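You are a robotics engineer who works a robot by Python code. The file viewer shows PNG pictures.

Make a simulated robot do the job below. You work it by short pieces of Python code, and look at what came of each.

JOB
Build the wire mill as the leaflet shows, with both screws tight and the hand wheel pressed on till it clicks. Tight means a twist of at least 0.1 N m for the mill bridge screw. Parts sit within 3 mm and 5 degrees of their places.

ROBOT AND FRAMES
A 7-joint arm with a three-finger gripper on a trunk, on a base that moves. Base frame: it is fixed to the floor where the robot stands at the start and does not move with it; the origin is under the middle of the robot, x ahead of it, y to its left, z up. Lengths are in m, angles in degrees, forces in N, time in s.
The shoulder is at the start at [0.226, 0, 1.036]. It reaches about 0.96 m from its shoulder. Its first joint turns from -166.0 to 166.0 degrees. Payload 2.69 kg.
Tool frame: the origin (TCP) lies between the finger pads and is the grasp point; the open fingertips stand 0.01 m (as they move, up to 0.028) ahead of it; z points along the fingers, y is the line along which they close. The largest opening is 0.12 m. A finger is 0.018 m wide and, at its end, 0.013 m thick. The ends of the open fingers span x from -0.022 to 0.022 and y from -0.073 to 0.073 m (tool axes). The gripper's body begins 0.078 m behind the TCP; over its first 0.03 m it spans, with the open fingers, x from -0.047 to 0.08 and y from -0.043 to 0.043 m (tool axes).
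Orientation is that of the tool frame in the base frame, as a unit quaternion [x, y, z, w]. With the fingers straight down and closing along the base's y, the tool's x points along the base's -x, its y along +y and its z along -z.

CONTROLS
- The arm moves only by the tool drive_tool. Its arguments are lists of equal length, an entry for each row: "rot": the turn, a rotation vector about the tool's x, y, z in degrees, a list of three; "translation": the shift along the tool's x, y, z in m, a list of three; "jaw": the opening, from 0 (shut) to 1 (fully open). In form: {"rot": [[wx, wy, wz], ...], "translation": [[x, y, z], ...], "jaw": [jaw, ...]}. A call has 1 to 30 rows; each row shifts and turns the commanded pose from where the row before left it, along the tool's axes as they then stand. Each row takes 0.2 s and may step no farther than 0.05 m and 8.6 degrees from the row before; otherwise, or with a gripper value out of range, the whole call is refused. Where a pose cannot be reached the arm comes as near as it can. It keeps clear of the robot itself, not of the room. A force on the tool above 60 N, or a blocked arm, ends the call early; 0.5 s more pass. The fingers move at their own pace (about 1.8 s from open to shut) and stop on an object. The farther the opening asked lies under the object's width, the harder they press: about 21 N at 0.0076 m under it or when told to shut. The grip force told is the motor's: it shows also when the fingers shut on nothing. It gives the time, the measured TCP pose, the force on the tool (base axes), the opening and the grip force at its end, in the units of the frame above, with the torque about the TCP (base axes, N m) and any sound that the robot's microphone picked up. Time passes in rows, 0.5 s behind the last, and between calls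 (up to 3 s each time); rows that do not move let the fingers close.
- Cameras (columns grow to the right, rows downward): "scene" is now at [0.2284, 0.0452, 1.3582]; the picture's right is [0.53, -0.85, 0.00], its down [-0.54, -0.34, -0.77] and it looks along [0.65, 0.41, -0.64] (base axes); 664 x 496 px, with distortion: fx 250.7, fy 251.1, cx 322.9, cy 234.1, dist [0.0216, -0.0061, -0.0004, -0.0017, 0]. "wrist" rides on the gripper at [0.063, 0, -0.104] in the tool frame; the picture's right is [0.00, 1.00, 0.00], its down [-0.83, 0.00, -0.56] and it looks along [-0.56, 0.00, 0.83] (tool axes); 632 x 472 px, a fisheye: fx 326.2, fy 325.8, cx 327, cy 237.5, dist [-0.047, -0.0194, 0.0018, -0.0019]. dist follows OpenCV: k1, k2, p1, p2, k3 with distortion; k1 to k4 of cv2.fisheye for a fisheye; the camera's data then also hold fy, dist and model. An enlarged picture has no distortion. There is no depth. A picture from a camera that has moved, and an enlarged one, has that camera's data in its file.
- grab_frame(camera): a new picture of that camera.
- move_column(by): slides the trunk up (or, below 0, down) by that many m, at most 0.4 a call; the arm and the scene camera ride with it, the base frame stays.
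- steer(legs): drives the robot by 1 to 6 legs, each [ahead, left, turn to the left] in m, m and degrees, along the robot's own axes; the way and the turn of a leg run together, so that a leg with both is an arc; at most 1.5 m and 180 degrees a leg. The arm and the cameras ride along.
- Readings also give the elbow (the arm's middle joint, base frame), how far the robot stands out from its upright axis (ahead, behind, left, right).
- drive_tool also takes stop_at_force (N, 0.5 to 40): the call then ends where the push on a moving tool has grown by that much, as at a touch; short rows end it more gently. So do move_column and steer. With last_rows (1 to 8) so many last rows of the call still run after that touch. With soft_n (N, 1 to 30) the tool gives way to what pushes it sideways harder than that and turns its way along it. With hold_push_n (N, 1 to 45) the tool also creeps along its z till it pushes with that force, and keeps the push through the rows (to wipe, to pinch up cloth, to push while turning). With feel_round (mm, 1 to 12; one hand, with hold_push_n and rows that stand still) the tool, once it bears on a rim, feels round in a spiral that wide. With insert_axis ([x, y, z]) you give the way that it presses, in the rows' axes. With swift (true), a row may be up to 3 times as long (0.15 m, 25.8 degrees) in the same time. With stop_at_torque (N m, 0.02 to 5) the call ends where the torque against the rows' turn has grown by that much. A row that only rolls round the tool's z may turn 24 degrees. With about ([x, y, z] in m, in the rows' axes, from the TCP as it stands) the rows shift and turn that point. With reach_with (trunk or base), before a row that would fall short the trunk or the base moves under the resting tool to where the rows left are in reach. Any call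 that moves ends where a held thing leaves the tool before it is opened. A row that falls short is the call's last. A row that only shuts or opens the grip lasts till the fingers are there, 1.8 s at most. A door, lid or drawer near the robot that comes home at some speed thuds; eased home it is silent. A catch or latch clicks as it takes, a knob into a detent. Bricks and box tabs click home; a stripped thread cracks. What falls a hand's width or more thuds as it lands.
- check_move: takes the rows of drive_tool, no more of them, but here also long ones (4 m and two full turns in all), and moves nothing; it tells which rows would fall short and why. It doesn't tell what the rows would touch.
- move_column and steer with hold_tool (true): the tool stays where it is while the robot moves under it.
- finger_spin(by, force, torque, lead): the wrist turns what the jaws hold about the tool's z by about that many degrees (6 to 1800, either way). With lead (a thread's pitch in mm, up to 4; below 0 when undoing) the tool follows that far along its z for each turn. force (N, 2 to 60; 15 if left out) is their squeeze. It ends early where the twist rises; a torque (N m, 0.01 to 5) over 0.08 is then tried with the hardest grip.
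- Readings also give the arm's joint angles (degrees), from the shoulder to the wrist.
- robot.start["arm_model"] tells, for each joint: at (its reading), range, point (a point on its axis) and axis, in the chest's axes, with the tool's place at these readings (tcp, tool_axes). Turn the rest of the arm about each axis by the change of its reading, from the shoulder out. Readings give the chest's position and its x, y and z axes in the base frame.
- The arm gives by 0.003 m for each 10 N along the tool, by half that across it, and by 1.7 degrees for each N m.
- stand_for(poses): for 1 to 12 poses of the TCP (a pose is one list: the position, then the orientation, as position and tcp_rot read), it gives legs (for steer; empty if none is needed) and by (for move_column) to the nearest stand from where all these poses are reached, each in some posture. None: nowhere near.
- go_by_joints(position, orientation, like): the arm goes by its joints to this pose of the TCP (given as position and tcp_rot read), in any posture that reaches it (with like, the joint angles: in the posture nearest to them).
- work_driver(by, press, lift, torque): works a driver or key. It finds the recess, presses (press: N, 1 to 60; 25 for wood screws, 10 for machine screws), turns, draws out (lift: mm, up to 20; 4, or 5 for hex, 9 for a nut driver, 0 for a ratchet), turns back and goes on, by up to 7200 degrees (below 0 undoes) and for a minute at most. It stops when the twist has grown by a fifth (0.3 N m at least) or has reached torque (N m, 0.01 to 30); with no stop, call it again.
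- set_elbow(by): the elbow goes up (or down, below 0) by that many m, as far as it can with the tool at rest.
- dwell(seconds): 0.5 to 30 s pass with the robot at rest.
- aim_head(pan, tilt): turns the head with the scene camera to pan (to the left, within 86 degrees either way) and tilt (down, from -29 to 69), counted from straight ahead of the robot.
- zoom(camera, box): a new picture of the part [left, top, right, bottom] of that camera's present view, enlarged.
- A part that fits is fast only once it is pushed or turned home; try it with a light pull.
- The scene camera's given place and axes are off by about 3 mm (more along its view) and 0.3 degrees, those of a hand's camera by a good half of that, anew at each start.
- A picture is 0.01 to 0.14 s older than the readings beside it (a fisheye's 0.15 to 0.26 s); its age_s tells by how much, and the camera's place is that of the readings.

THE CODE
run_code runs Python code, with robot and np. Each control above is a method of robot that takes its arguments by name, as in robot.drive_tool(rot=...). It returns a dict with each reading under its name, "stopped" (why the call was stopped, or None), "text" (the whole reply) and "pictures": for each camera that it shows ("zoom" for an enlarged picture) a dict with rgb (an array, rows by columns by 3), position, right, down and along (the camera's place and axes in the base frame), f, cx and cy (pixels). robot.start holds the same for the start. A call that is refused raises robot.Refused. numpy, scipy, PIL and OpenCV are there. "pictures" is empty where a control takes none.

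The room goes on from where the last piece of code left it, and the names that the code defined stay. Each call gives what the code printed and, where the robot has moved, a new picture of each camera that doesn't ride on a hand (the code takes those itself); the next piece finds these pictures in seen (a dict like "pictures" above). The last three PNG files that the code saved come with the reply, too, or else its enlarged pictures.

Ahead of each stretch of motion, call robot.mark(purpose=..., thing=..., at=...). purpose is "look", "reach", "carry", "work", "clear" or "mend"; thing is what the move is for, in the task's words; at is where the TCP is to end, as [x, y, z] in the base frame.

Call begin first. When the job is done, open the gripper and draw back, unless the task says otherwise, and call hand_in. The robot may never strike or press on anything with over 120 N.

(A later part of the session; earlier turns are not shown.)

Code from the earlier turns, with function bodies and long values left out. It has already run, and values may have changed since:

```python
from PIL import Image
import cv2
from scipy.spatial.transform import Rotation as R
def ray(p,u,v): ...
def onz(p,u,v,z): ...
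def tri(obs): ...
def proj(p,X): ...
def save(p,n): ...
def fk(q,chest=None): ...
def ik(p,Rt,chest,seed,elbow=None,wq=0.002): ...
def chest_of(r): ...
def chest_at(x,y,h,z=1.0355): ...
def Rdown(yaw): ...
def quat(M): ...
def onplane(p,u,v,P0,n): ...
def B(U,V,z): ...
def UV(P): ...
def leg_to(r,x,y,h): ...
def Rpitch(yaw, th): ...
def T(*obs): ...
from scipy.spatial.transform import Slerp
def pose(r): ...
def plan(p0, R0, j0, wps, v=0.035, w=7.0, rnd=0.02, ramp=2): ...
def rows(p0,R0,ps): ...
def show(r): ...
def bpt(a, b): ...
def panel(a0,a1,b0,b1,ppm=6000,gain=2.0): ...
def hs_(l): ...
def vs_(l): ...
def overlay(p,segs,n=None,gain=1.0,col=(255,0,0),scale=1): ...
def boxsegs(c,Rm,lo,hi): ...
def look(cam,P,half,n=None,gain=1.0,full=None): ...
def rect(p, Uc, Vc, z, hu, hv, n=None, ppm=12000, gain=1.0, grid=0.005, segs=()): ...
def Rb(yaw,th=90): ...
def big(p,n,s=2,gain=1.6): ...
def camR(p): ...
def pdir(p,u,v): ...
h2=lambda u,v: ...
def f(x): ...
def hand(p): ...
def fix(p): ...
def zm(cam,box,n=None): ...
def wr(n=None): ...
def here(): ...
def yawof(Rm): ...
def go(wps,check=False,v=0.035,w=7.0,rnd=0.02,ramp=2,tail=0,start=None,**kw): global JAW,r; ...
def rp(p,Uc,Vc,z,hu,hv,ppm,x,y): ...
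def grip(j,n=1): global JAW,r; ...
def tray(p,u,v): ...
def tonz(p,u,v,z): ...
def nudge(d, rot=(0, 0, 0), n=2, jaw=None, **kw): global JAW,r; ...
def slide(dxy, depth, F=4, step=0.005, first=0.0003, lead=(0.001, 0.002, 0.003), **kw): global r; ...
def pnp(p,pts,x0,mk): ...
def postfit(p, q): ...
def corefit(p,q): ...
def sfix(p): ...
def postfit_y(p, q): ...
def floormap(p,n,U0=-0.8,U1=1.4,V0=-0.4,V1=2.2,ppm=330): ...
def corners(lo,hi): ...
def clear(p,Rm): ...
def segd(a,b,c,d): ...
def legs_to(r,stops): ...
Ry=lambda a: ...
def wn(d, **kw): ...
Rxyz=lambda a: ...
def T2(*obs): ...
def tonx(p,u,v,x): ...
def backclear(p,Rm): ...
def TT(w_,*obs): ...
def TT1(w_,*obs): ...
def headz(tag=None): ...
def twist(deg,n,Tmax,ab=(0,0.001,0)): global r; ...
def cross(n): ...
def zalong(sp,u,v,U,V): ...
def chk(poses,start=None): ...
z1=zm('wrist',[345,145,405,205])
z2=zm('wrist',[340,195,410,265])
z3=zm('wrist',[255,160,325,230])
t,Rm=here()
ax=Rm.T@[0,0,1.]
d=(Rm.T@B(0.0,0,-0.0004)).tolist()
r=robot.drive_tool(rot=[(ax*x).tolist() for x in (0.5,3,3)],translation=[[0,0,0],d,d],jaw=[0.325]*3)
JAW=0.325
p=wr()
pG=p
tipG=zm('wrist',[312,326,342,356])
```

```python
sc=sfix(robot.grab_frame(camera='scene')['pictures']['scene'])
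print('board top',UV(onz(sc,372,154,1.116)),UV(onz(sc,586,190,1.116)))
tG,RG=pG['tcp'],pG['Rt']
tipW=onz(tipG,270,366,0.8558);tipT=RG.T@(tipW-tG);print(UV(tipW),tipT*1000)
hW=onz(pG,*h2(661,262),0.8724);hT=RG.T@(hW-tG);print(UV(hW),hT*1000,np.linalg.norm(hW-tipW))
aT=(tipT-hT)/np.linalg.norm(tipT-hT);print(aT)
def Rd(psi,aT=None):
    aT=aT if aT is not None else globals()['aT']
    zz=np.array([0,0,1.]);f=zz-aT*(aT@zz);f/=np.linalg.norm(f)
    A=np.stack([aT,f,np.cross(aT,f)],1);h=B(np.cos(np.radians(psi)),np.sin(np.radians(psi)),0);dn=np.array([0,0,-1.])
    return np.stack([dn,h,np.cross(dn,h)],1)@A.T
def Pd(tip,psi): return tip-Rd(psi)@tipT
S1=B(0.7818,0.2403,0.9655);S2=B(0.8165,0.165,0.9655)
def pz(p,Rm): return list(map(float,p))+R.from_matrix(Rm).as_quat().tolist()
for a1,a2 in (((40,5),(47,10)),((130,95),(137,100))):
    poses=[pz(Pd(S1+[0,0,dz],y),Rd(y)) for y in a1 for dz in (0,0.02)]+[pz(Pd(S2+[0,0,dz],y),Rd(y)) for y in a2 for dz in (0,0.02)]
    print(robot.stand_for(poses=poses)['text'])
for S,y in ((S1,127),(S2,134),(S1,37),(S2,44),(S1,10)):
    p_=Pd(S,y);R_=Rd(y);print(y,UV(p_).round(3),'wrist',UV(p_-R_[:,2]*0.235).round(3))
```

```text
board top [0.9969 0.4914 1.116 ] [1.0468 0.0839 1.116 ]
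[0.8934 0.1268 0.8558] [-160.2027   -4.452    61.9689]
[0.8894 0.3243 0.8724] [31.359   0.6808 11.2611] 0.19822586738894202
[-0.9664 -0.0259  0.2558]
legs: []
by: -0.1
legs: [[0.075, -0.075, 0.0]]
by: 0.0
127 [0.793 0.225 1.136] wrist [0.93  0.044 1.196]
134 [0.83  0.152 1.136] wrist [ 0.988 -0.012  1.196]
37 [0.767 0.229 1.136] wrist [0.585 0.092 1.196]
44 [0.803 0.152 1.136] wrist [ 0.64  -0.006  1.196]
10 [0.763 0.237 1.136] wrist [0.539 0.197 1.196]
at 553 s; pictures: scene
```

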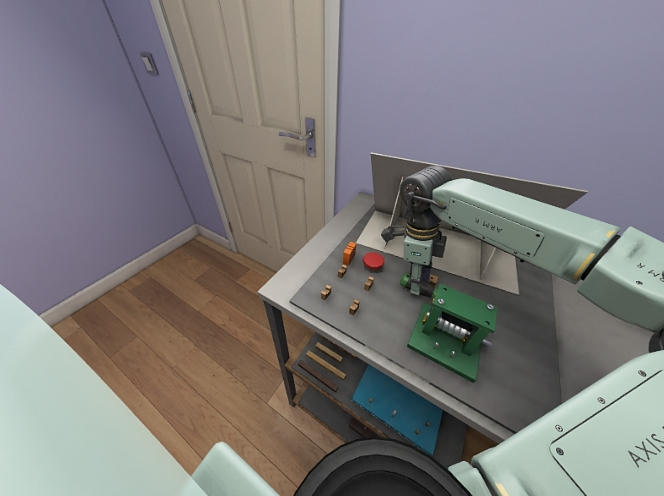

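```python
ch=chest_of(r);q00=np.array(r['joint angles'])
def seq(chx,poses,seed,el=None):
    q=seed;out=[]
    for p_,R_ in poses:
        q,e,er,pts=ik(p_,R_,chx,q,elbow=el);out.append((q.round(0),round(e*1000,1),round(er,1),UV(pts[3]).round(2)))
    return out
for dU,dV,dz in ((0,0,0),(0,-0.05,0),(0,-0.08,0),(0.05,-0.05,0),(0.075,-0.075,0),(0,0,-0.1)):
    chx=(ch[0]+B(dU,dV,dz),ch[1]);print('shift',dU,dV,dz)
    for el in (1.0,1.1,1.2):
        o=seq(chx,[(Pd(S1+[0,0,0.01],128),Rd(128)),(Pd(S2+[0,0,0.01],136),Rd(136))],np.array([62,64,-43,103,-30,98,-43.]),el)
        print('  ',el,o)
```

```text
shift 0 0 0
   1.0 [(array([ 58.,  81., -53.,  90., -16., 108., -58.]), np.float64(0.0), np.float64(0.0), array([ 0.65, -0.05,  1.  ])), (array([ 65., 101., -78.,  80.,  -0., 115., -84.]), np.float64(30.1), np.float64(5.7), array([ 0.62, -0.07,  1.11]))]
   1.1 [(array([ 66.,  99., -73.,  90.,  -2., 105., -78.]), np.float64(0.0), np.float64(0.0), array([ 0.61, -0.08,  1.1 ])), (array([ 65., 102., -79.,  80.,  -0., 115., -85.]), np.float64(30.1), np.float64(5.7), array([ 0.62, -0.07,  1.11]))]
   1.2 [(array([ 69., 117., -91.,  90.,  11., 107., -97.]), np.float64(0.0), np.float64(0.0), array([ 0.59, -0.05,  1.19])), (array([ 65., 102., -79.,  80.,   0., 115., -86.]), np.float64(30.1), np.float64(5.7), array([ 0.62, -0.07,  1.11]))]
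shift 0 -0.05 0
   1.0 [(array([ 54.,  82., -54.,  93., -18., 102., -57.]), np.float64(0.0), np.float64(0.0), array([ 0.67, -0.09,  1.  ])), (array([ 59., 100., -77.,  78.,  -1., 115., -82.]), np.float64(9.8), np.float64(1.9), array([ 0.65, -0.1 ,  1.1 ]))]
   1.1 [(array([ 63.,  99., -72.,  93.,  -3.,  98., -76.]), np.float64(0.0), np.float64(0.0), array([ 0.63, -0.11,  1.1 ])), (array([ 60., 102., -79.,  78.,  -0., 115., -84.]), np.float64(9.7), np.float64(1.9), array([ 0.65, -0.1 ,  1.11]))]
   1.2 [(array([ 66., 117., -89.,  93.,  12., 100., -95.]), np.float64(0.0), np.float64(0.0), array([ 0.6 , -0.09,  1.19])), (array([ 60., 104., -80.,  78.,   1., 115., -86.]), np.float64(9.8), np.float64(1.9), array([ 0.64, -0.1 ,  1.12]))]
shift 0 -0.08 0
   1.0 [(array([ 52.,  82., -54.,  95., -19.,  98., -56.]), np.float64(0.0), np.float64(0.0), array([ 0.68, -0.11,  1.  ])), (array([ 53.,  92., -65.,  78.,  -9., 115., -71.]), np.float64(0.9), np.float64(0.2), array([ 0.68, -0.11,  1.06]))]
   1.1 [(array([ 61.,  99., -72.,  95.,  -3.,  94., -75.]), np.float64(0.0), np.float64(0.0), array([ 0.64, -0.14,  1.1 ])), (array([ 56., 100., -75.,  77.,  -3., 115., -80.]), np.float64(0.0), np.float64(0.0), array([ 0.67, -0.12,  1.1 ]))]
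   1.2 [(array([ 64., 117., -88.,  95.,  12.,  96., -94.]), np.float64(0.0), np.float64(0.0), array([ 0.61, -0.12,  1.19])), (array([ 57., 113., -92.,  78.,   8., 115., -95.]), np.float64(0.4), np.float64(0.1), array([ 0.65, -0.1 ,  1.17]))]
shift 0.05 -0.05 0
   1.0 [(array([ 61.,  82., -55., 104., -14.,  97., -57.]), np.float64(0.0), np.float64(0.0), array([ 0.69, -0.12,  1.  ])), (array([ 59.,  85., -58.,  87., -10., 115., -63.]), np.float64(0.3), np.float64(0.0), array([ 0.7 , -0.11,  1.02]))]
   1.1 [(array([ 70.,  99., -71., 104.,  -1.,  95., -76.]), np.float64(0.0), np.float64(0.0), array([ 0.64, -0.14,  1.1 ])), (array([ 65.,  99., -74.,  87.,  -0., 114., -80.]), np.float64(0.0), np.float64(0.0), array([ 0.67, -0.12,  1.1 ]))]
   1.2 [(array([ 74., 116., -84., 104.,  12.,  96., -94.]), np.float64(0.0), np.float64(0.0), array([ 0.61, -0.11,  1.19])), (array([ 68., 115., -90.,  87.,   9., 115., -98.]), np.float64(0.2), np.float64(0.0), array([ 0.65, -0.1 ,  1.19]))]
shift 0.075 -0.075 0
   1.0 [(array([ 62.,  82., -56., 110., -13.,  92., -56.]), np.float64(0.0), np.float64(0.0), array([ 0.71, -0.14,  1.  ])), (array([ 59.,  82., -55.,  95., -11., 110., -59.]), np.float64(0.0), np.float64(0.0), array([ 0.72, -0.13,  1.  ]))]
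   1.1 [(array([ 71.,  99., -69., 110.,   0.,  89., -75.]), np.float64(0.0), np.float64(0.0), array([ 0.66, -0.16,  1.1 ])), (array([ 67.,  99., -73.,  95.,   1., 108., -79.]), np.float64(0.0), np.float64(0.0), array([ 0.68, -0.15,  1.1 ]))]
   1.2 [(array([ 76., 116., -81., 110.,  13.,  91., -93.]), np.float64(0.0), np.float64(0.0), array([ 0.62, -0.14,  1.2 ])), (array([ 70., 118., -89.,  95.,  11., 110., -99.]), np.float64(0.0), np.float64(0.0), array([ 0.65, -0.13,  1.2 ]))]
shift 0 0 -0.1
   1.0 [(array([ 57.,  97., -55.,  79.,  -4., 109., -59.]), np.float64(0.0), np.float64(0.0), array([ 0.65, -0.05,  1.  ])), (array([ 58.,  97., -58.,  73.,   0., 115., -62.]), np.float64(38.6), np.float64(7.6), array([ 0.65, -0.05,  0.99]))]
   1.1 [(array([ 66., 116., -77.,  79.,  14., 111., -80.]), np.float64(0.0), np.float64(0.0), array([ 0.6 , -0.04,  1.09])), (array([ 58.,  97., -58.,  73.,   0., 115., -63.]), np.float64(38.6), np.float64(7.6), array([ 0.65, -0.05,  0.99]))]
   1.2 [(array([ 67., 124., -87.,  80.,  21., 113., -88.]), np.float64(0.0), np.float64(0.0), array([ 0.59, -0.02,  1.13])), (array([ 58.,  98., -59.,  73.,   1., 115., -63.]), np.float64(38.6), np.float64(7.6), array([ 0.65, -0.05,  1.  ]))]
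at 553 s; pictures: none, as the robot has not moved
```

```python
t,Rm=here()
lift=(t+[0,0,0.10],Rm,0.)
midR=Slerp([0,1],R.from_matrix([Rm,Rd(120)]))(0.5).as_matrix()
base=[lift,(B(0.86,0.26,1.10),midR,0.),(Pd(S1+[0,0,0.04],122),Rd(122),0.)]
for y2 in (30,22,15,8):
    P=base+[(Pd(S1+[0,0,0.008],130),Rd(130),0.),(Pd(S1,130),Rd(130),0.),(Pd(S1,100),Rd(100),0.),(Pd(S1+[0,0,0.02],100),Rd(100),0.),(Pd(S2+[0,0,0.02],48),Rd(48),0.),(Pd(S2,48),Rd(48),0.),(Pd(S2,y2),Rd(y2),0.),(Pd(S2+[0,0,0.02],y2),Rd(y2),0.)]
    print(y2);chk(P)
q=q00
for p_,R_,j in P:
    q,e,er,pts=ik(p_,R_,ch,q,elbow=1.1);print(UV(p_).round(3),q.round(0),round(e,4),round(er,1),'elbow',UV(pts[3]).round(2),'wrist',UV(pts[5]).round(2))
```

```text
30
every row is in reach
22
every row is in reach
15
would fall short: row 10 (row 10: joint 4 at its end (1 is at the shoulder); short by 0.003 m and 5.0 degrees; the last pose is in reach with the trunk moved by -0.05 m; with reach_with the robot looks for a place from which the rows are in reach)
8
would fall short: row 10, 11 (row 10: joint 4 at its end (1 is at the shoulder); short by 0.005 m and 12.0 degrees; the last pose is in reach with the trunk moved by -0.05 m; with reach_with the robot looks for a place from which the rows are in reach)
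[0.89  0.295 0.989] [ 41. 101. -70. 104. -79. 115. -27.] 0.0 0.0 elbow [0.72 0.03 1.11] wrist [0.89 0.34 1.22]
[0.86 0.26 1.1 ] [ 55.  98. -57.  92. -47. 108. -48.] 0.0 0.0 elbow [ 0.67 -0.04  1.1 ] wrist [0.91 0.14 1.3 ]
[0.792 0.224 1.176] [ 69.  99. -68.  91.  -2. 101. -72.] 0.0 0.0 elbow [ 0.6  -0.08  1.1 ] wrist [0.91 0.03 1.24]
[0.794 0.226 1.144] [ 65.  99. -74.  89.  -2. 107. -79.] 0.0 0.0 elbow [ 0.62 -0.07  1.1 ] wrist [0.94 0.05 1.2 ]
[0.794 0.226 1.136] [ 66. 100. -75.  90.  -2. 106. -80.] 0.0 0.0 elbow [ 0.61 -0.07  1.1 ] wrist [0.94 0.05 1.2 ]
[0.785 0.222 1.136] [ 86.  99. -72. 107.  -4.  80. -74.] 0.0 0.0 elbow [ 0.49 -0.12  1.1 ] wrist [ 0.82 -0.    1.2 ]
[0.785 0.222 1.156] [ 85.  99. -69. 106.  -4.  81. -71.] 0.0 0.0 elbow [ 0.5  -0.11  1.1 ] wrist [ 0.82 -0.    1.22]
[0.804 0.151 1.156] [115.  99. -62. 128. -21.  42. -45.] 0.0 0.0 elbow [ 0.32 -0.1   1.1 ] wrist [ 0.65 -0.02  1.22]
[0.804 0.151 1.136] [116.  99. -65. 129. -20.  41. -49.] 0.0 0.0 elbow [ 0.31 -0.1   1.1 ] wrist [ 0.65 -0.02  1.2 ]
[0.798 0.162 1.136] [113.  97. -45. 147. -94.  47.  46.] 0.0216 3.1 elbow [ 0.33 -0.1   1.1 ] wrist [0.59 0.11 1.22]
[0.798 0.162 1.156] [111.  97. -42. 147. -94.  50.  48.] 0.0125 1.8 elbow [ 0.33 -0.1   1.1 ] wrist [0.58 0.12 1.23]
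at 553 s; pictures: scene
```

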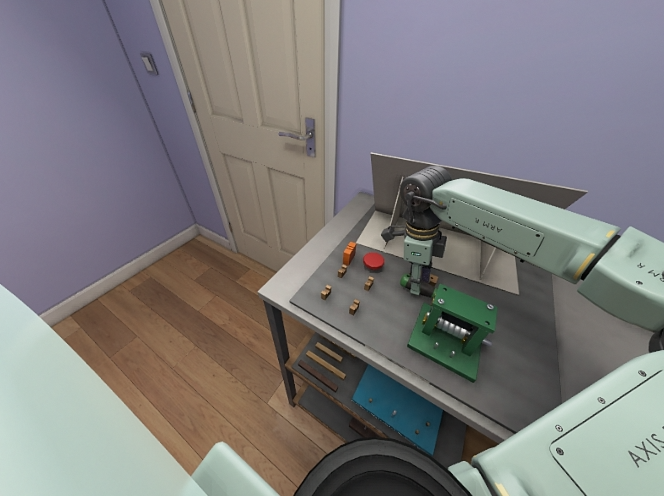

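```python
t,Rm=here();GRIP_POSE=(t.copy(),Rm.copy())
sl=Slerp([0,1],R.from_matrix([Rm,Rd(127)]))
def wp(tip,f): Rr=sl(f).as_matrix();return (B(*tip)-Rr@tipT,Rr,0.)
wps=[wp((0.8925,0.127,0.895),0.0),wp((0.885,0.135,0.965),0.15),wp((0.86,0.175,1.0),0.45),wp((0.81,0.222,1.005),0.8),wp((0.7818,0.2403,0.995),1.0),wp((0.7818,0.2403,0.981),1.0)]
ps=go(wps,check=True,v=0.03,w=6,rnd=0.008)
for p_,R_,j_ in ps: print(UV(p_).round(3),'tip',UV(p_+R_@tipT).round(3),backclear(p_,R_) if (p_[2]<1.03) else '')
```

```text
21 every row is in reach
[0.89  0.295 0.899] tip [0.893 0.127 0.865] 99
[0.889 0.295 0.918] tip [0.893 0.127 0.885] 90
[0.886 0.295 0.946] tip [0.891 0.128 0.907] 76
[0.882 0.294 0.975] tip [0.89  0.13  0.926] 85
[0.877 0.293 1.003] tip [0.888 0.132 0.945] 99
[0.873 0.292 1.031] tip [0.885 0.135 0.963] 
[0.867 0.291 1.053] tip [0.881 0.141 0.971] 
[0.86  0.29  1.073] tip [0.877 0.148 0.977] 
[0.854 0.289 1.093] tip [0.871 0.157 0.984] 
[0.847 0.288 1.113] tip [0.865 0.166 0.993] 
[0.841 0.285 1.13 ] tip [0.859 0.176 0.999] 
[0.834 0.28  1.139] tip [0.851 0.183 0.998] 
[0.827 0.274 1.147] tip [0.843 0.191 0.997] 
[0.821 0.269 1.155] tip [0.834 0.2   0.998] 
[0.814 0.263 1.163] tip [0.824 0.209 1.   ] 
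[0.808 0.257 1.171] tip [0.814 0.219 1.003] 
[0.803 0.249 1.172] tip [0.805 0.226 1.002] 
[0.799 0.24  1.169] tip [0.796 0.232 0.998] 
[0.795 0.23  1.167] tip [0.787 0.237 0.995] 
[0.794 0.226 1.16 ] tip [0.782 0.24  0.989] 
[0.793 0.225 1.152] tip [0.782 0.24  0.981]
at 553 s; pictures: scene
```

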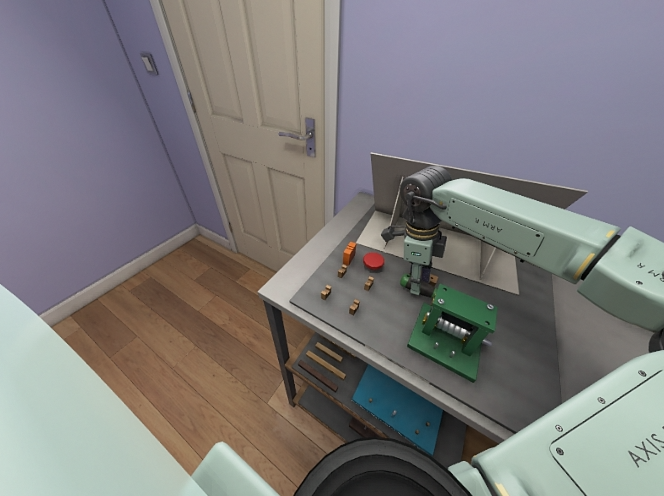

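```python
robot.mark(purpose='carry',thing='screwdriver',at=ps[-1][0].tolist())
t,Rm=here()
r=robot.drive_tool(**rows(t,Rm,ps[:12]));show(r)
p=wr();c=proj(p,p['tcp']+p['Rt']@tipT)[0]
z_=zm('wrist',[312,326,342,356]);Image.fromarray(np.clip(z_['rgb']*1.8,0,255).astype(np.uint8)).save('a.png')
if not r['stopped'] and r['elbow'][2]>1.03 and r['grip_width']>0.03:
    r=robot.drive_tool(**rows(ps[11][0],ps[11][1],ps[12:]));show(r)
    p=wr();big(p,'w.png',gain=1.3)
    z_=zm('wrist',[312,326,342,356]);Image.fromarray(np.clip(z_['rgb']*1.5,0,255).astype(np.uint8)).save('a.png')
    s=look('scene',B(0.7818,0.2403,0.975),14,'s.png',1.5)
```

```text
t 555.8 UVz [0.8341 0.2796 1.1389] yaw 107.16 z [-0.365  0.45  -0.815] F [0.5, 0.1, -1.3] T [0.05, -0.02, 0.02] w 0.0336 20.8 q [54.9, 104.6, -58.4, 90.0, -37.2, 106.8, -50.3] elb [ 0.659 -0.03   1.14 ] stop None
    ["joints allow a turn about the tool's z of: [240.0, -130.0]"]
t 558.0 UVz [0.7939 0.2256 1.1527] yaw 132.35 z [-0.705  0.662 -0.254] F [0.2, 0.6, -0.8] T [-0.02, -0.04, -0.02] w 0.0336 21.0 q [57.8, 82.8, -53.0, 89.1, -15.2, 107.7, -57.1] elb [ 0.655 -0.057  1.005] stop None
    ["joints allow a turn about the tool's z of: [150.0, -130.0]"]
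at 558 s; pictures: scene, w.png, a.png, s.png
```

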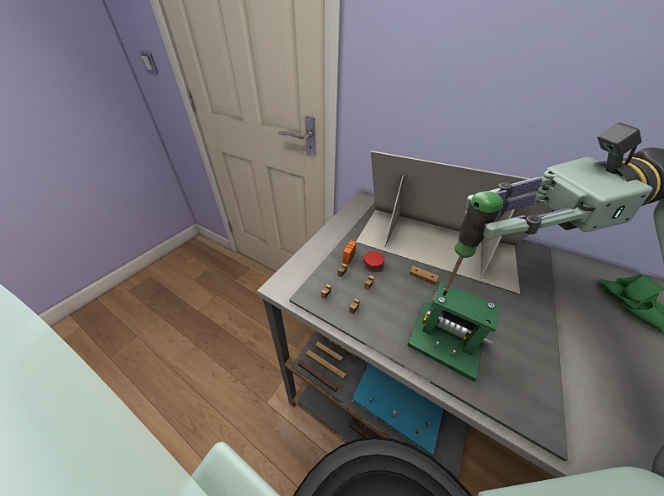

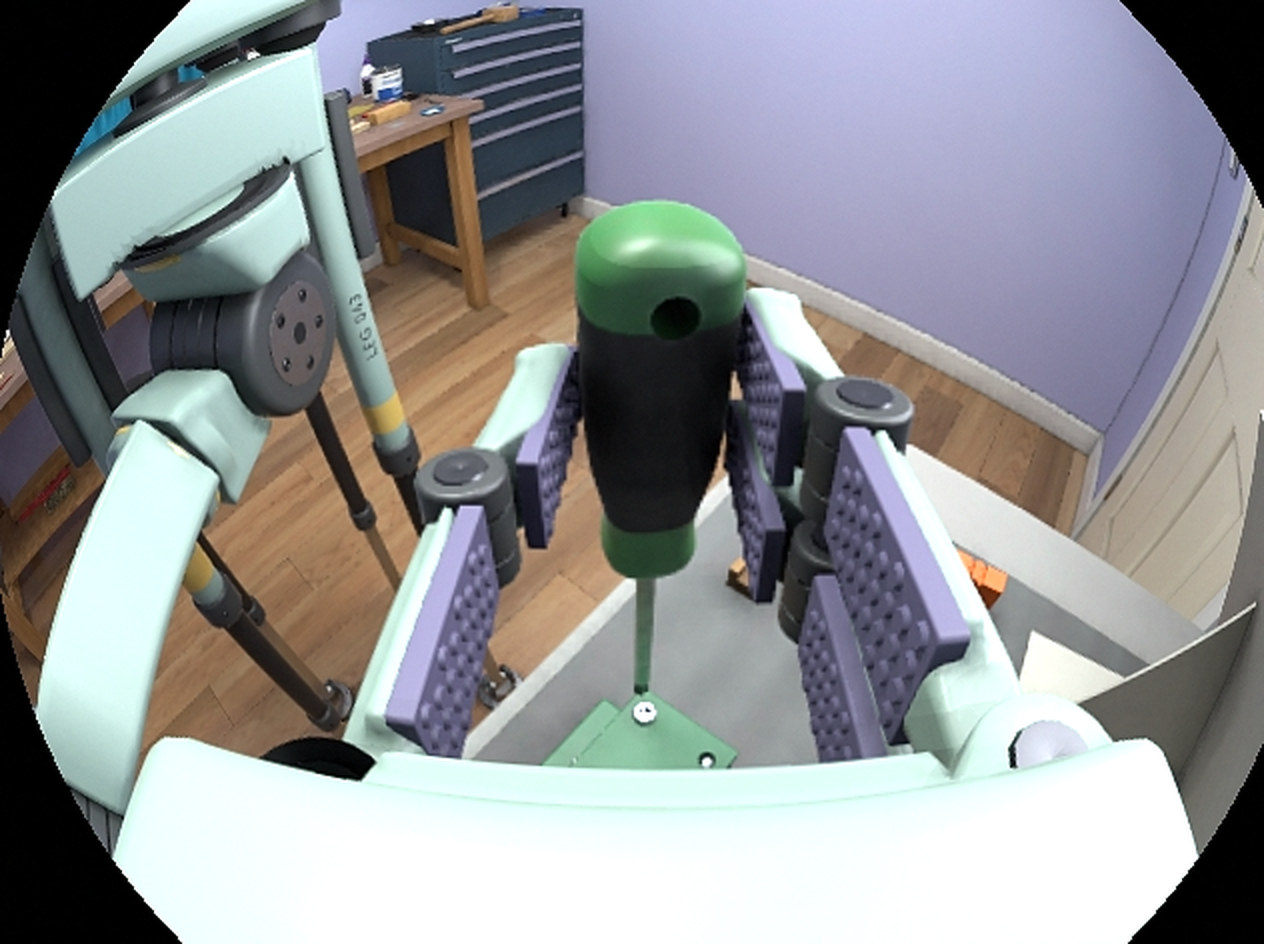

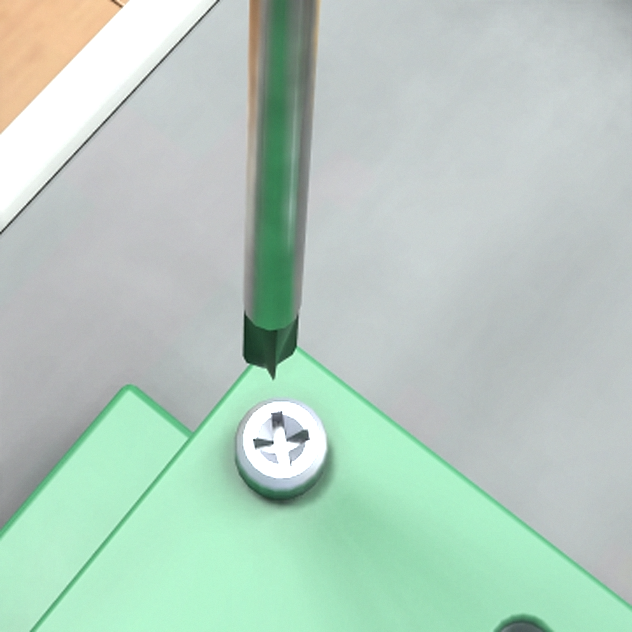

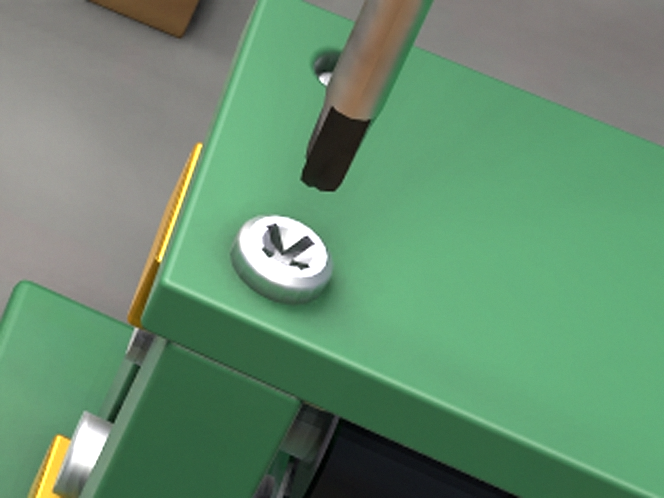

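```python
sp=sfix(s)
tp,e1=tri([(z_,270,357),(sp,320,180)]);hd,e2=tri([(z_,281,439),(sp,285,247)])
print(UV(tp),e1,UV(hd),e2,'diff',(UV(hd)-UV(tp))*1000)
# shaft direction from the two silhouettes
def plane(p,a,b):
    o,d1=ray(p,*a);o,d2=ray(p,*b);n=np.cross(d1,d2);return n/np.linalg.norm(n)
sL=look('scene',B(0.7818,0.2403,1.02),40,'s2.png',1.5)
wL=zm('wrist',[297,285,357,345]);Image.fromarray(np.clip(wL['rgb']*1.3,0,255).astype(np.uint8)).save('b.png')
im=rect(z_,UV(hd)[0],UV(hd)[1],hd[2],0.008,0.008,'r.png',ppm=36000,gain=1.0,grid=0.002)
print('tip in tool',z_['Rt'].T@(tp-z_['tcp'])*1000)
```

```text
[0.781  0.2408 0.9821] [0.0002, 0.0002] [0.7841 0.2401 0.9654] [0.0008, 0.0008] diff [  3.09    -0.7044 -16.7424]
tip in tool [-159.6514   -4.2717   62.8992]
at 558 s; pictures: s2.png, b.png, r.png
```

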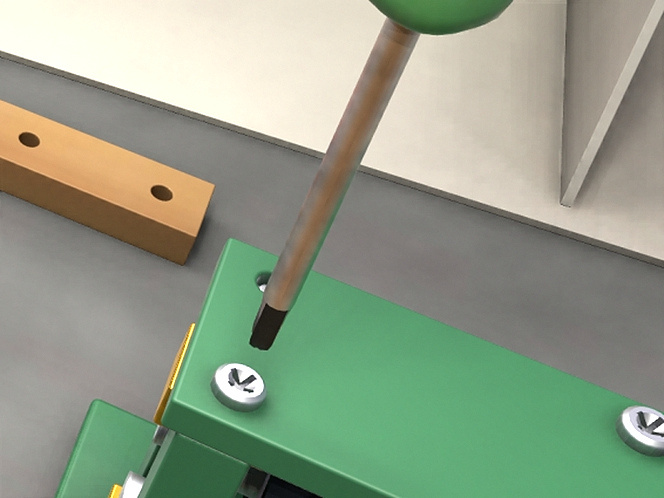

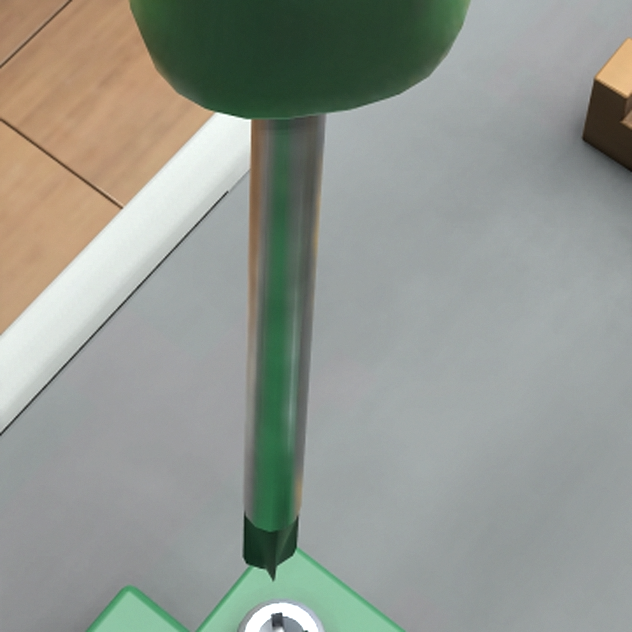

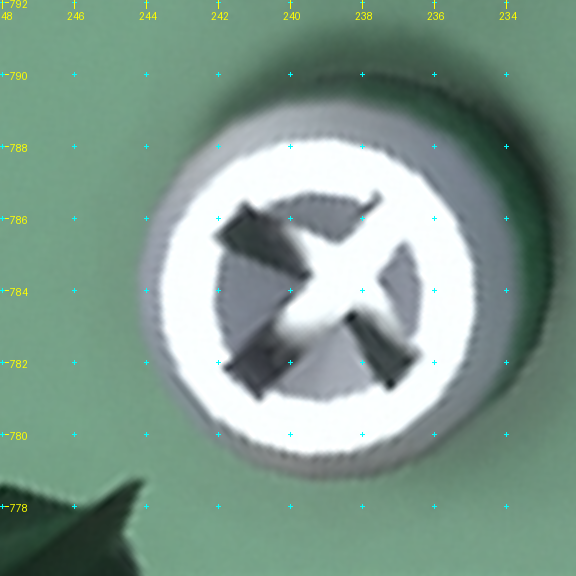

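```python
sLp=sfix(sL)
def edges(img,rowsy,x0f,half=45):
    g=cv2.GaussianBlur(img.astype(np.float32),(0,0),1.2);out=[]
    for y in rowsy:
        x0=int(x0f(y));seg=g[y,x0-half:x0+half];d=np.abs(np.diff(seg,axis=0)).sum(1)
        out.append((y,x0-half,d))
    return out
Image.fromarray(np.clip(sL['rgb'][0:420,180:460]*1.6,0,255).astype(np.uint8)).resize((840,1260),Image.LANCZOS).save('a.png')
n1=plane(wL,(288.5,125),(272,505));n2=plane(sLp,(400,40),(279,300))
ax=np.cross(n1,n2);ax/=np.linalg.norm(ax);ax*=-np.sign(ax[2]);print('axis',UV(ax),np.degrees(np.arccos(-ax[2])))
def offs(w,hw,n1,s,hs,n2,H):
    o1,d1=ray(w,*hw);o2,d2=ray(s,*hs)
    e1=n1@d1*np.linalg.norm(H-o1);e2=n2@d2*np.linalg.norm(H-o2)
    A=np.array([UV(n1)[:2],UV(n2)[:2]]);return np.linalg.solve(A,[e1,e2])*1000,e1*1000,e2*1000
print(offs(z_,(281,439),n1,sLp,(241,381),n2,hd))
```

```text
axis [ 0.0052 -0.0155 -0.9999] 0.9363933203851995
(array([ 2.2291, -0.1316]), np.float64(-1.7199228957276789), np.float64(0.052976184760339634))
at 558 s; pictures: a.png
```

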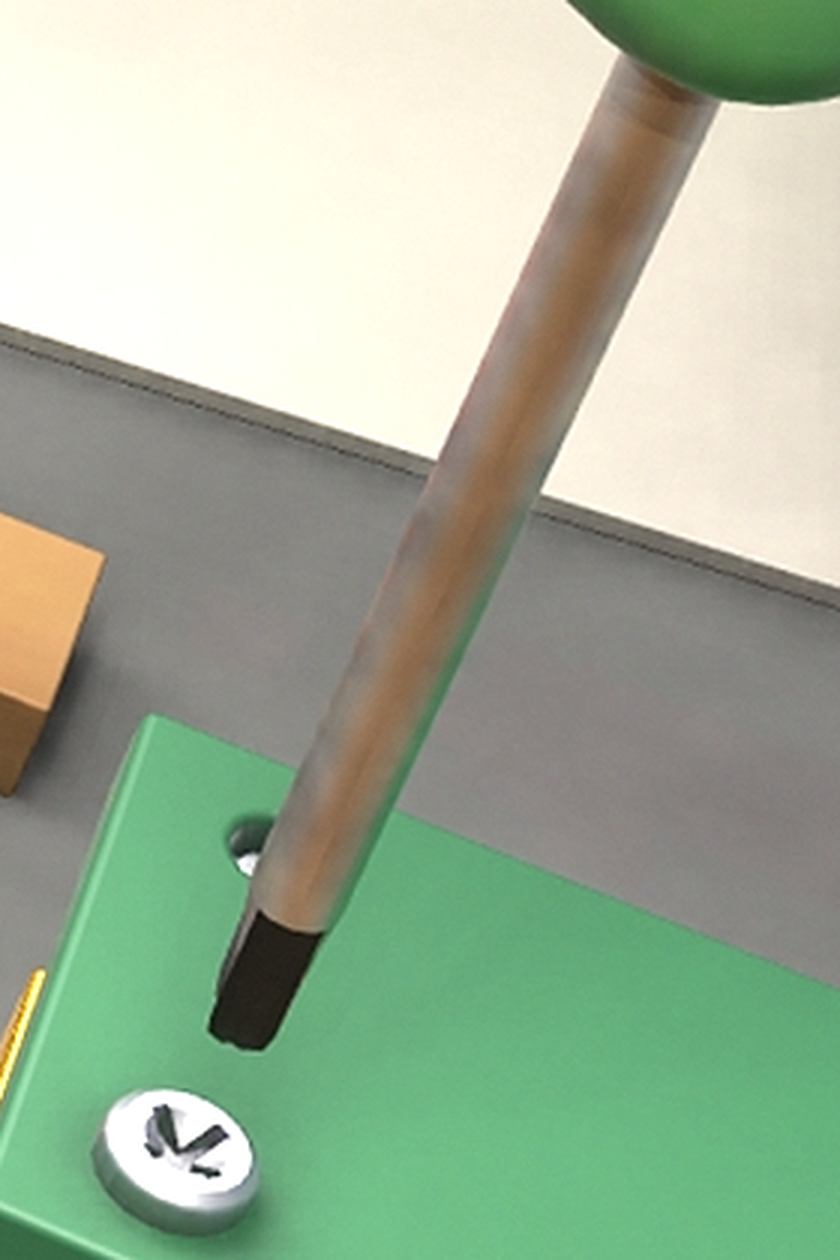

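```python
n2=plane(sLp,(393.8,46.3),(283.2,293))
ax=np.cross(n1,n2);ax/=np.linalg.norm(ax);ax*=-np.sign(ax[2]);print('axis',UV(ax))
o=offs(z_,(281,439),n1,sLp,(240.3,381.7),n2,hd);print(o)
aT=z_['Rt'].T@ax;print(aT)
robot.mark(purpose='work',thing='first screw',at=Pd(S1,127).tolist())
wn((o[0][0]/1000,o[0][1]/1000,-0.009),n=3,stop_at_force=3)
z_=zm('wrist',[312,330,336,354]);Image.fromarray(np.clip(z_['rgb']*1.3,0,255).astype(np.uint8)).save('a.png')
s=look('scene',B(0.7818,0.2403,0.975),12,'s.png',1.7)
```

```text
axis [ 0.0122 -0.025  -0.9996]
(array([1.8278, 0.4158]), np.float64(-1.7199228957276789), np.float64(0.5499047623055958))
[-0.9733 -0.0271  0.228 ]
t 559.1 UVz [0.7949 0.2255 1.1432] yaw 132.45 z [-0.705  0.661 -0.255] F [-0.2, 0.0, -0.5] T [-0.01, -0.02, -0.02] w 0.0336 20.4 q [57.9, 81.9, -53.4, 89.4, -16.1, 107.8, -57.6] elb [ 0.653 -0.053  0.999] stop None
    ["joints allow a turn about the tool's z of: [150.0, -130.0]"]
   cam-tcp [0.7947 0.226  1.1436] 132.08 [-0.7054  0.6618 -0.2538]
at 559 s; pictures: scene, a.png, s.png
```

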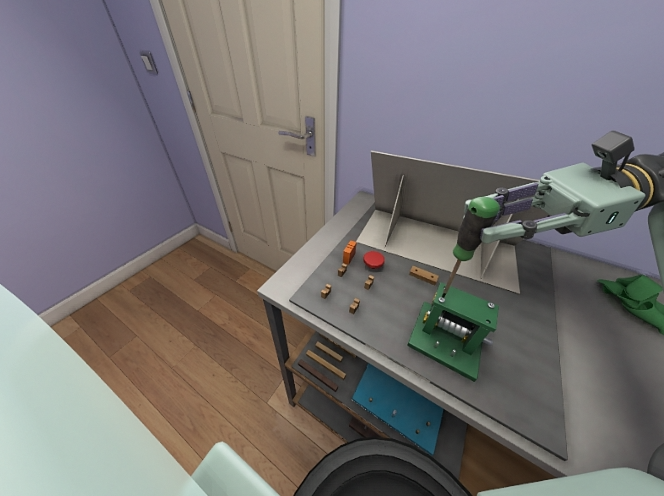

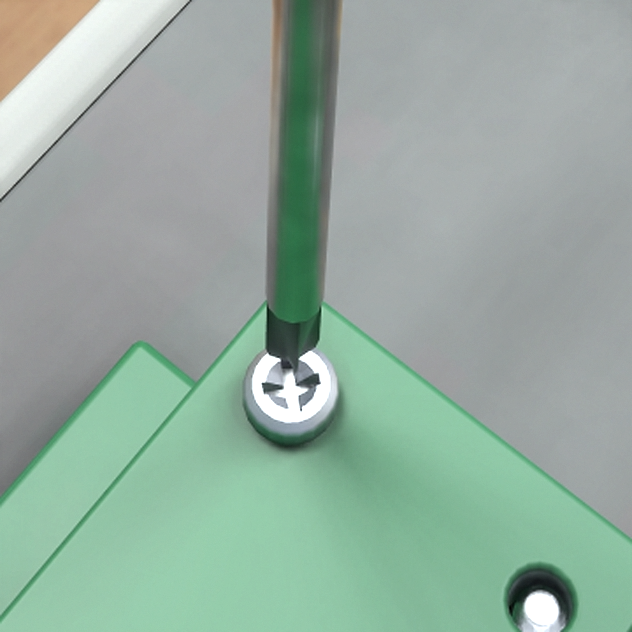

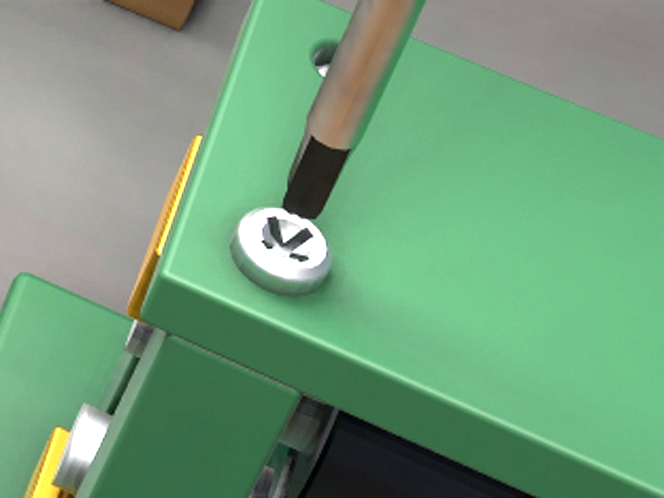

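```python
wn((0,0,-0.012),n=10,stop_at_force=5)
z_=zm('wrist',[312,330,336,354]);Image.fromarray(np.clip(z_['rgb']*1.3,0,255).astype(np.uint8)).resize((948,948),Image.LANCZOS).save('a.png')
s=look('scene',B(0.7818,0.2403,0.975),12,'s.png',1.7)
```

```text
t 561.5 UVz [0.7956 0.2234 1.1349] yaw 132.72 z [-0.704  0.663 -0.254] F [0.6, 0.5, -0.1] T [0.02, 0.02, -0.01] w 0.0336 20.8 q [58.1, 80.9, -53.7, 90.0, -16.9, 108.0, -58.0] elb [ 0.651 -0.052  0.991] stop stopped in row 9: the force on the tool changed by as much as was asked; the commanded pose now lies on the row's line, as far along as the tool got
    ["joints allow a turn about the tool's z of: [150.0, -130.0]", "stopped in row 9: the force on the tool changed by as much as was asked; the commanded pose now lies on the row's line, as far along as the tool got"]
   cam-tcp [0.795  0.2249 1.1357] 132.69 [-0.7052  0.6623 -0.2532]
at 561 s; pictures: scene, a.png, s.png
```

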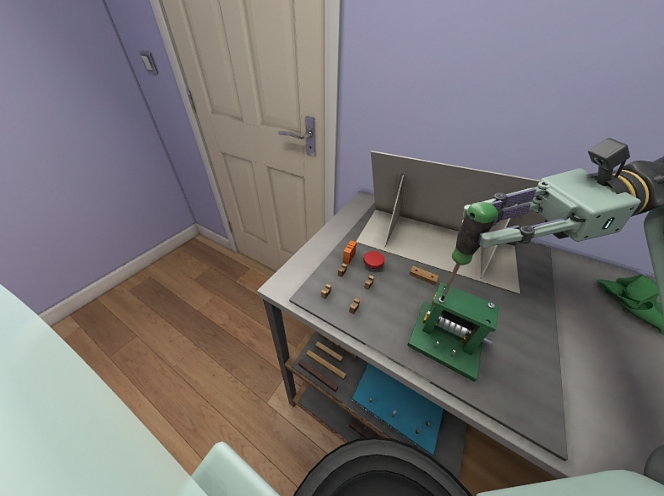

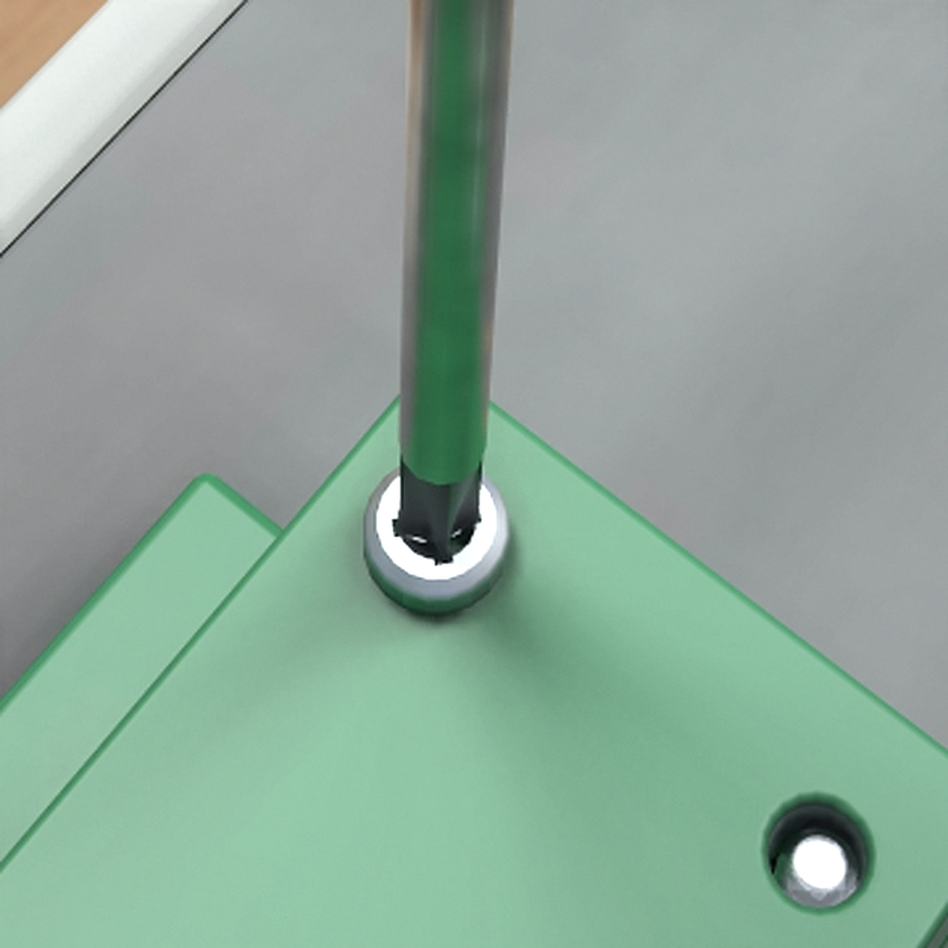

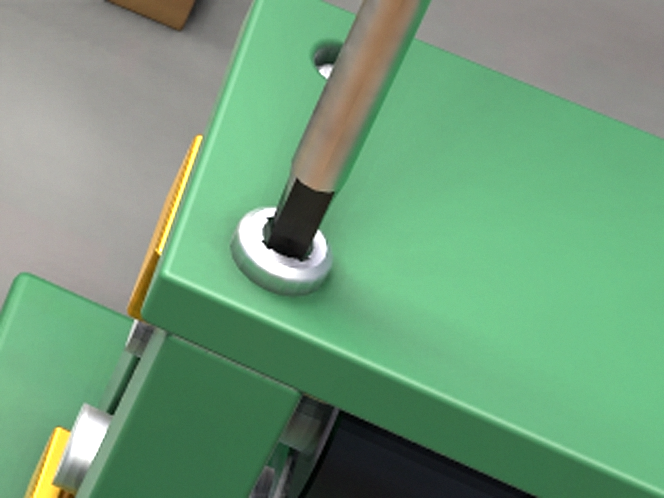

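```python
def dturn(deg,n,Tmax,dz=0.0):
    global r
    t,Rm=here();dn=Rm.T@[0,0,-1.]
    r=robot.drive_tool(rot=[(dn*deg/n).tolist()]*n,translation=[(dn*dz/n).tolist()]*n,jaw=[JAW]*n,about=tipT.tolist(),stop_at_torque=Tmax);show(r)
    t,Rm=here();F=np.array(r['contact_force']);Tq=np.array(r['torque']);arm=Rm@tipT
    print('psi',round(np.degrees(np.arctan2(Rm[1,2],Rm[0,2]))-9.5,1),'twist about shaft',(Tq-np.cross(arm,F))[2].round(3),'tip',UV(t+arm))
def dpics():
    global z_,s
    z_=zm('wrist',[312,330,336,354]);Image.fromarray(np.clip(z_['rgb'][200:520,130:450]*1.3,0,255).astype(np.uint8)).resize((800,800),Image.LANCZOS).save('a.png')
    s=look('scene',SS+[0,0,0.008],12,'s.png',1.7)
SS=S1
wn((0,0,-0.0016),n=2)
dturn(10,8,0.2)
dpics()
```

```text
t 561.9 UVz [0.7955 0.2232 1.1349] yaw 133.06 z [-0.705  0.662 -0.254] F [0.5, -0.2, 2.2] T [0.03, -0.01, -0.01] w 0.0336 20.2 q [58.1, 80.8, -53.6, 90.0, -16.9, 108.0, -58.0] elb [ 0.651 -0.052  0.991] stop None
    ["joints allow a turn about the tool's z of: [150.0, -130.0]"]
   cam-tcp [0.7949 0.2247 1.1356] 132.93 [-0.705   0.6626 -0.2527]
t 563.8 UVz [0.7934 0.2237 1.1361] yaw 125.22 z [-0.62   0.741 -0.258] F [-0.3, 0.2, -0.5] T [0.0, 0.01, 0.04] w 0.0336 20.6 q [62.0, 79.7, -53.0, 93.9, -19.1, 102.7, -55.9] elb [ 0.632 -0.066  0.984] stop stopped in row 8: the torque grew by the amount asked; the commanded pose is now the measured one
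    ["joints allow a turn about the tool's z of: [140.0, -140.0]", 'stopped in row 8: the torque grew by the amount asked; the commanded pose is now the measured one']
psi 120.4 twist about shaft 0.038 tip [0.7818 0.24   0.9645]
at 564 s; pictures: scene, a.png, s.png
```

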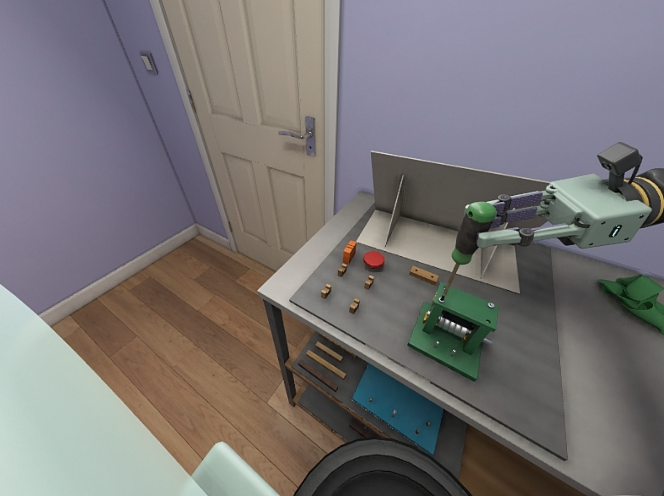

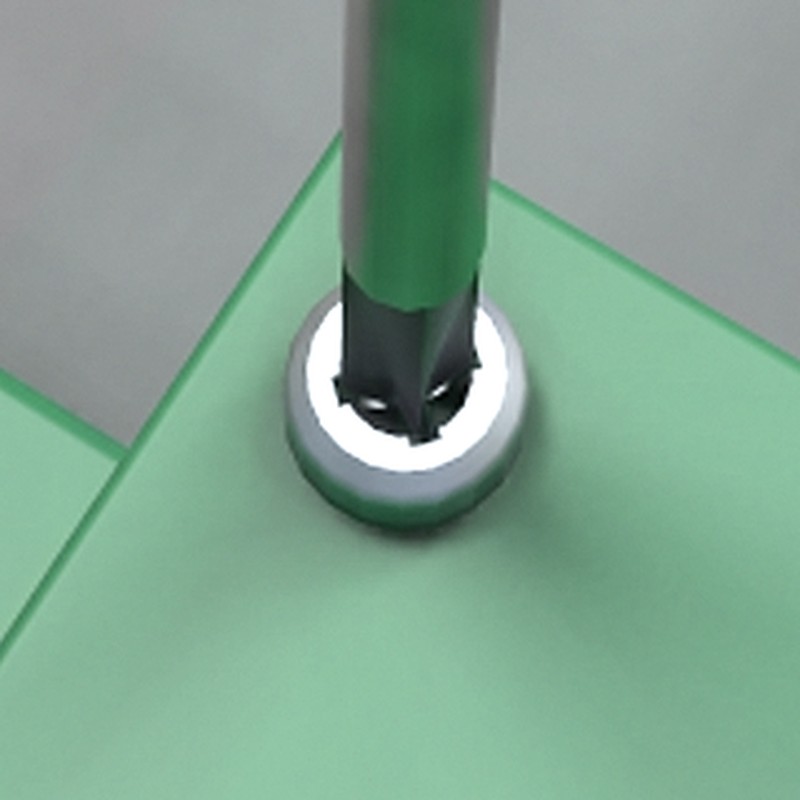

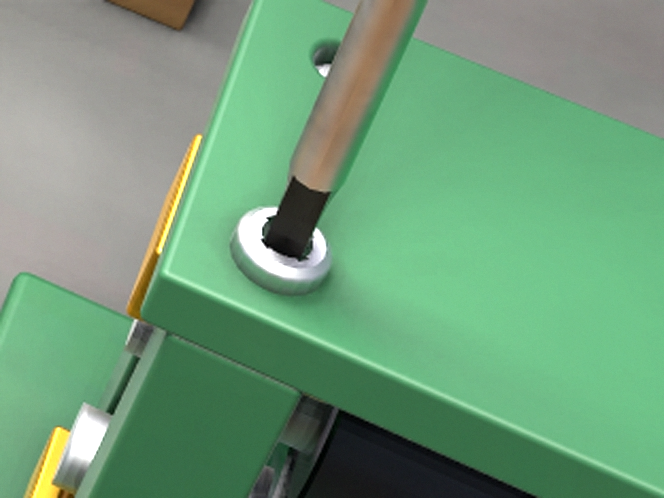

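```python
aT=np.array([-0.9700,-0.0265,0.242]);aT/=np.linalg.norm(aT)
t,Rm=here()
S2=B(0.8165,0.1648,0.9655);SS=S2
def wpd(tip,psi): return (Pd(B(*tip),psi),Rd(psi),0.)
wps=[(t+[0,0,0.014],Rm,0.),wpd((0.79,0.222,0.988),102),wpd((0.81,0.18,0.988),60),wpd((0.8165,0.1648,0.984),45),wpd((0.8165,0.1648,0.976),45)]
ps=go(wps,check=True,v=0.012,w=6,rnd=0.004)
for p_,R_,j_ in ps: print(UV(p_).round(3),'tip',UV(p_+R_@tipT).round(4))
robot.mark(purpose='carry',thing='screwdriver',at=wps[-1][0].tolist())
go(wps,v=0.012,w=6,rnd=0.004)
z_=zm('wrist',[312,330,336,354]);Image.fromarray(np.clip(z_['rgb']*1.3,0,255).astype(np.uint8)).save('a.png')
s=look('scene',SS+[0,0,0.012],14,'s.png',1.7)
```

```text
17 every row is in reach
[0.792 0.224 1.139] tip [0.7818 0.24   0.9683]
[0.792 0.224 1.146] tip [0.7819 0.2397 0.9755]
[0.793 0.218 1.152] tip [0.7836 0.2358 0.9808]
[0.794 0.211 1.154] tip [0.7862 0.2302 0.9838]
[0.794 0.204 1.157] tip [0.7889 0.2244 0.9867]
[0.795 0.198 1.158] tip [0.7917 0.219  0.988 ]
[0.796 0.192 1.158] tip [0.7945 0.2137 0.988 ]
[0.796 0.187 1.158] tip [0.7973 0.2083 0.988 ]
[0.797 0.182 1.158] tip [0.8001 0.2027 0.988 ]
[0.798 0.176 1.158] tip [0.8029 0.1968 0.988 ]
[0.798 0.171 1.158] tip [0.8056 0.1908 0.988 ]
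[0.799 0.165 1.158] tip [0.8082 0.1845 0.988 ]
[0.8   0.16  1.158] tip [0.8108 0.1783 0.9875]
[0.8   0.156 1.156] tip [0.8134 0.1726 0.986 ]
[0.801 0.151 1.155] tip [0.8157 0.1669 0.9841]
[0.801 0.15  1.15 ] tip [0.8164 0.165  0.9796]
[0.801 0.15  1.146] tip [0.8165 0.1648 0.976 ]
t 567.7 UVz [0.8024 0.1499 1.147 ] yaw 52.14 z [ 0.562  0.791 -0.243] F [1.0, -0.3, -0.9] T [-0.02, 0.03, 0.03] w 0.0336 20.6 q [106.8, 82.0, -53.4, 130.6, -47.9, 49.7, -21.4] elb [ 0.361 -0.118  1.   ] stop None
    ["joints allow a turn about the tool's z of: [100.0, -170.0]"]
   cam-tcp [0.8018 0.1498 1.1456] err mm [ 0.383   0.1046 -0.8892] rot err [-0.1  -0.08  0.01]
at 568 s; pictures: scene, a.png, s.png
```

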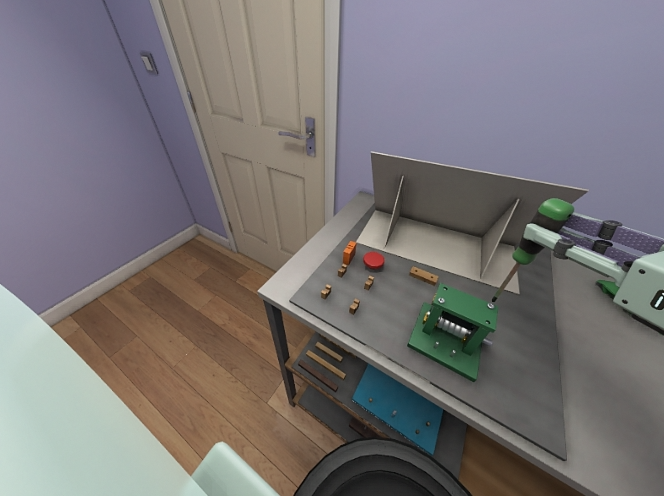

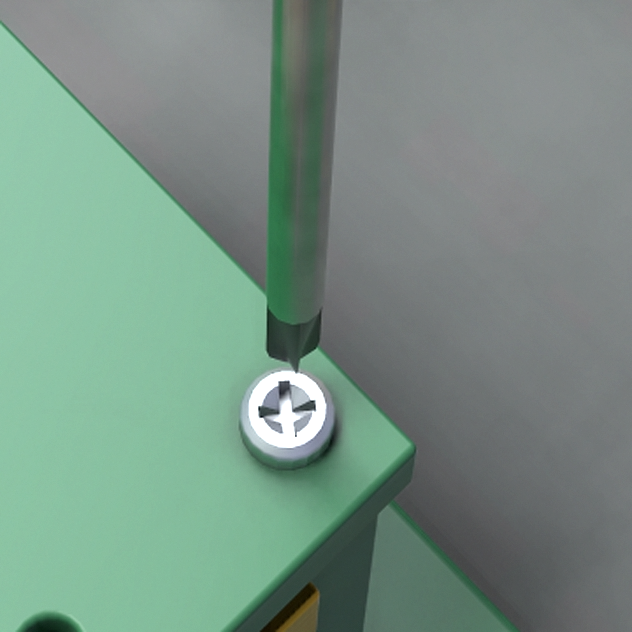

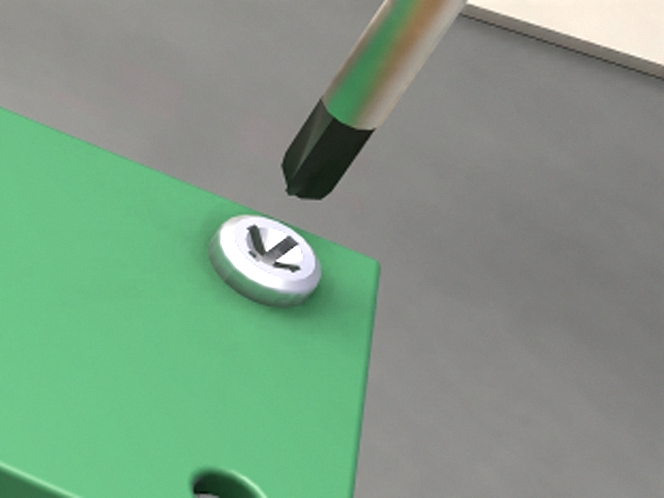

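```python
sp=sfix(s)
n1=plane(z_,(307.5,20),(295.5,300));n2=plane(sp,(419,10),(353,110))
o=offs(z_,(287,409),n1,sp,(271,247),n2,S2);print(o)
robot.mark(purpose='work',thing='second screw',at=Pd(S2,45).tolist())
t,Rm=here();d=np.clip(o[0],-1.5,1.5)/1000
tr=[Rm.T@B(d[0],d[1],-0.002)]+[Rm.T@B(0,0,-0.002)]*2+[Rm.T@B(0,0,-0.0012)]*7
r=robot.drive_tool(rot=[[0,0,0]]*len(tr),translation=[x.tolist() for x in tr],jaw=[JAW]*len(tr),stop_at_force=5);show(r)
t,Rm=here();print(UV(t+Rm@tipT))
dpics()
```

```text
(array([-1.0632, -0.4185]), np.float64(0.4350059008709678), np.float64(-0.6760074735472219))
t 570.3 UVz [0.8016 0.1497 1.1363] yaw 51.78 z [ 0.562  0.79  -0.245] F [-0.9, 0.0, 0.2] T [0.02, 0.05, 0.04] w 0.0336 21.0 q [107.4, 80.6, -54.6, 131.6, -48.7, 49.6, -22.0] elb [ 0.359 -0.114  0.988] stop stopped in row 10: the force on the tool changed by as much as was asked; the commanded pose now lies on the row's line, as far along as the tool got
    ["joints allow a turn about the tool's z of: [100.0, -170.0]", "stopped in row 10: the force on the tool changed by as much as was asked; the commanded pose now lies on the row's line, as far along as the tool got"]
[0.816  0.164  0.9647]
at 570 s; pictures: scene, a.png, s.png
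```

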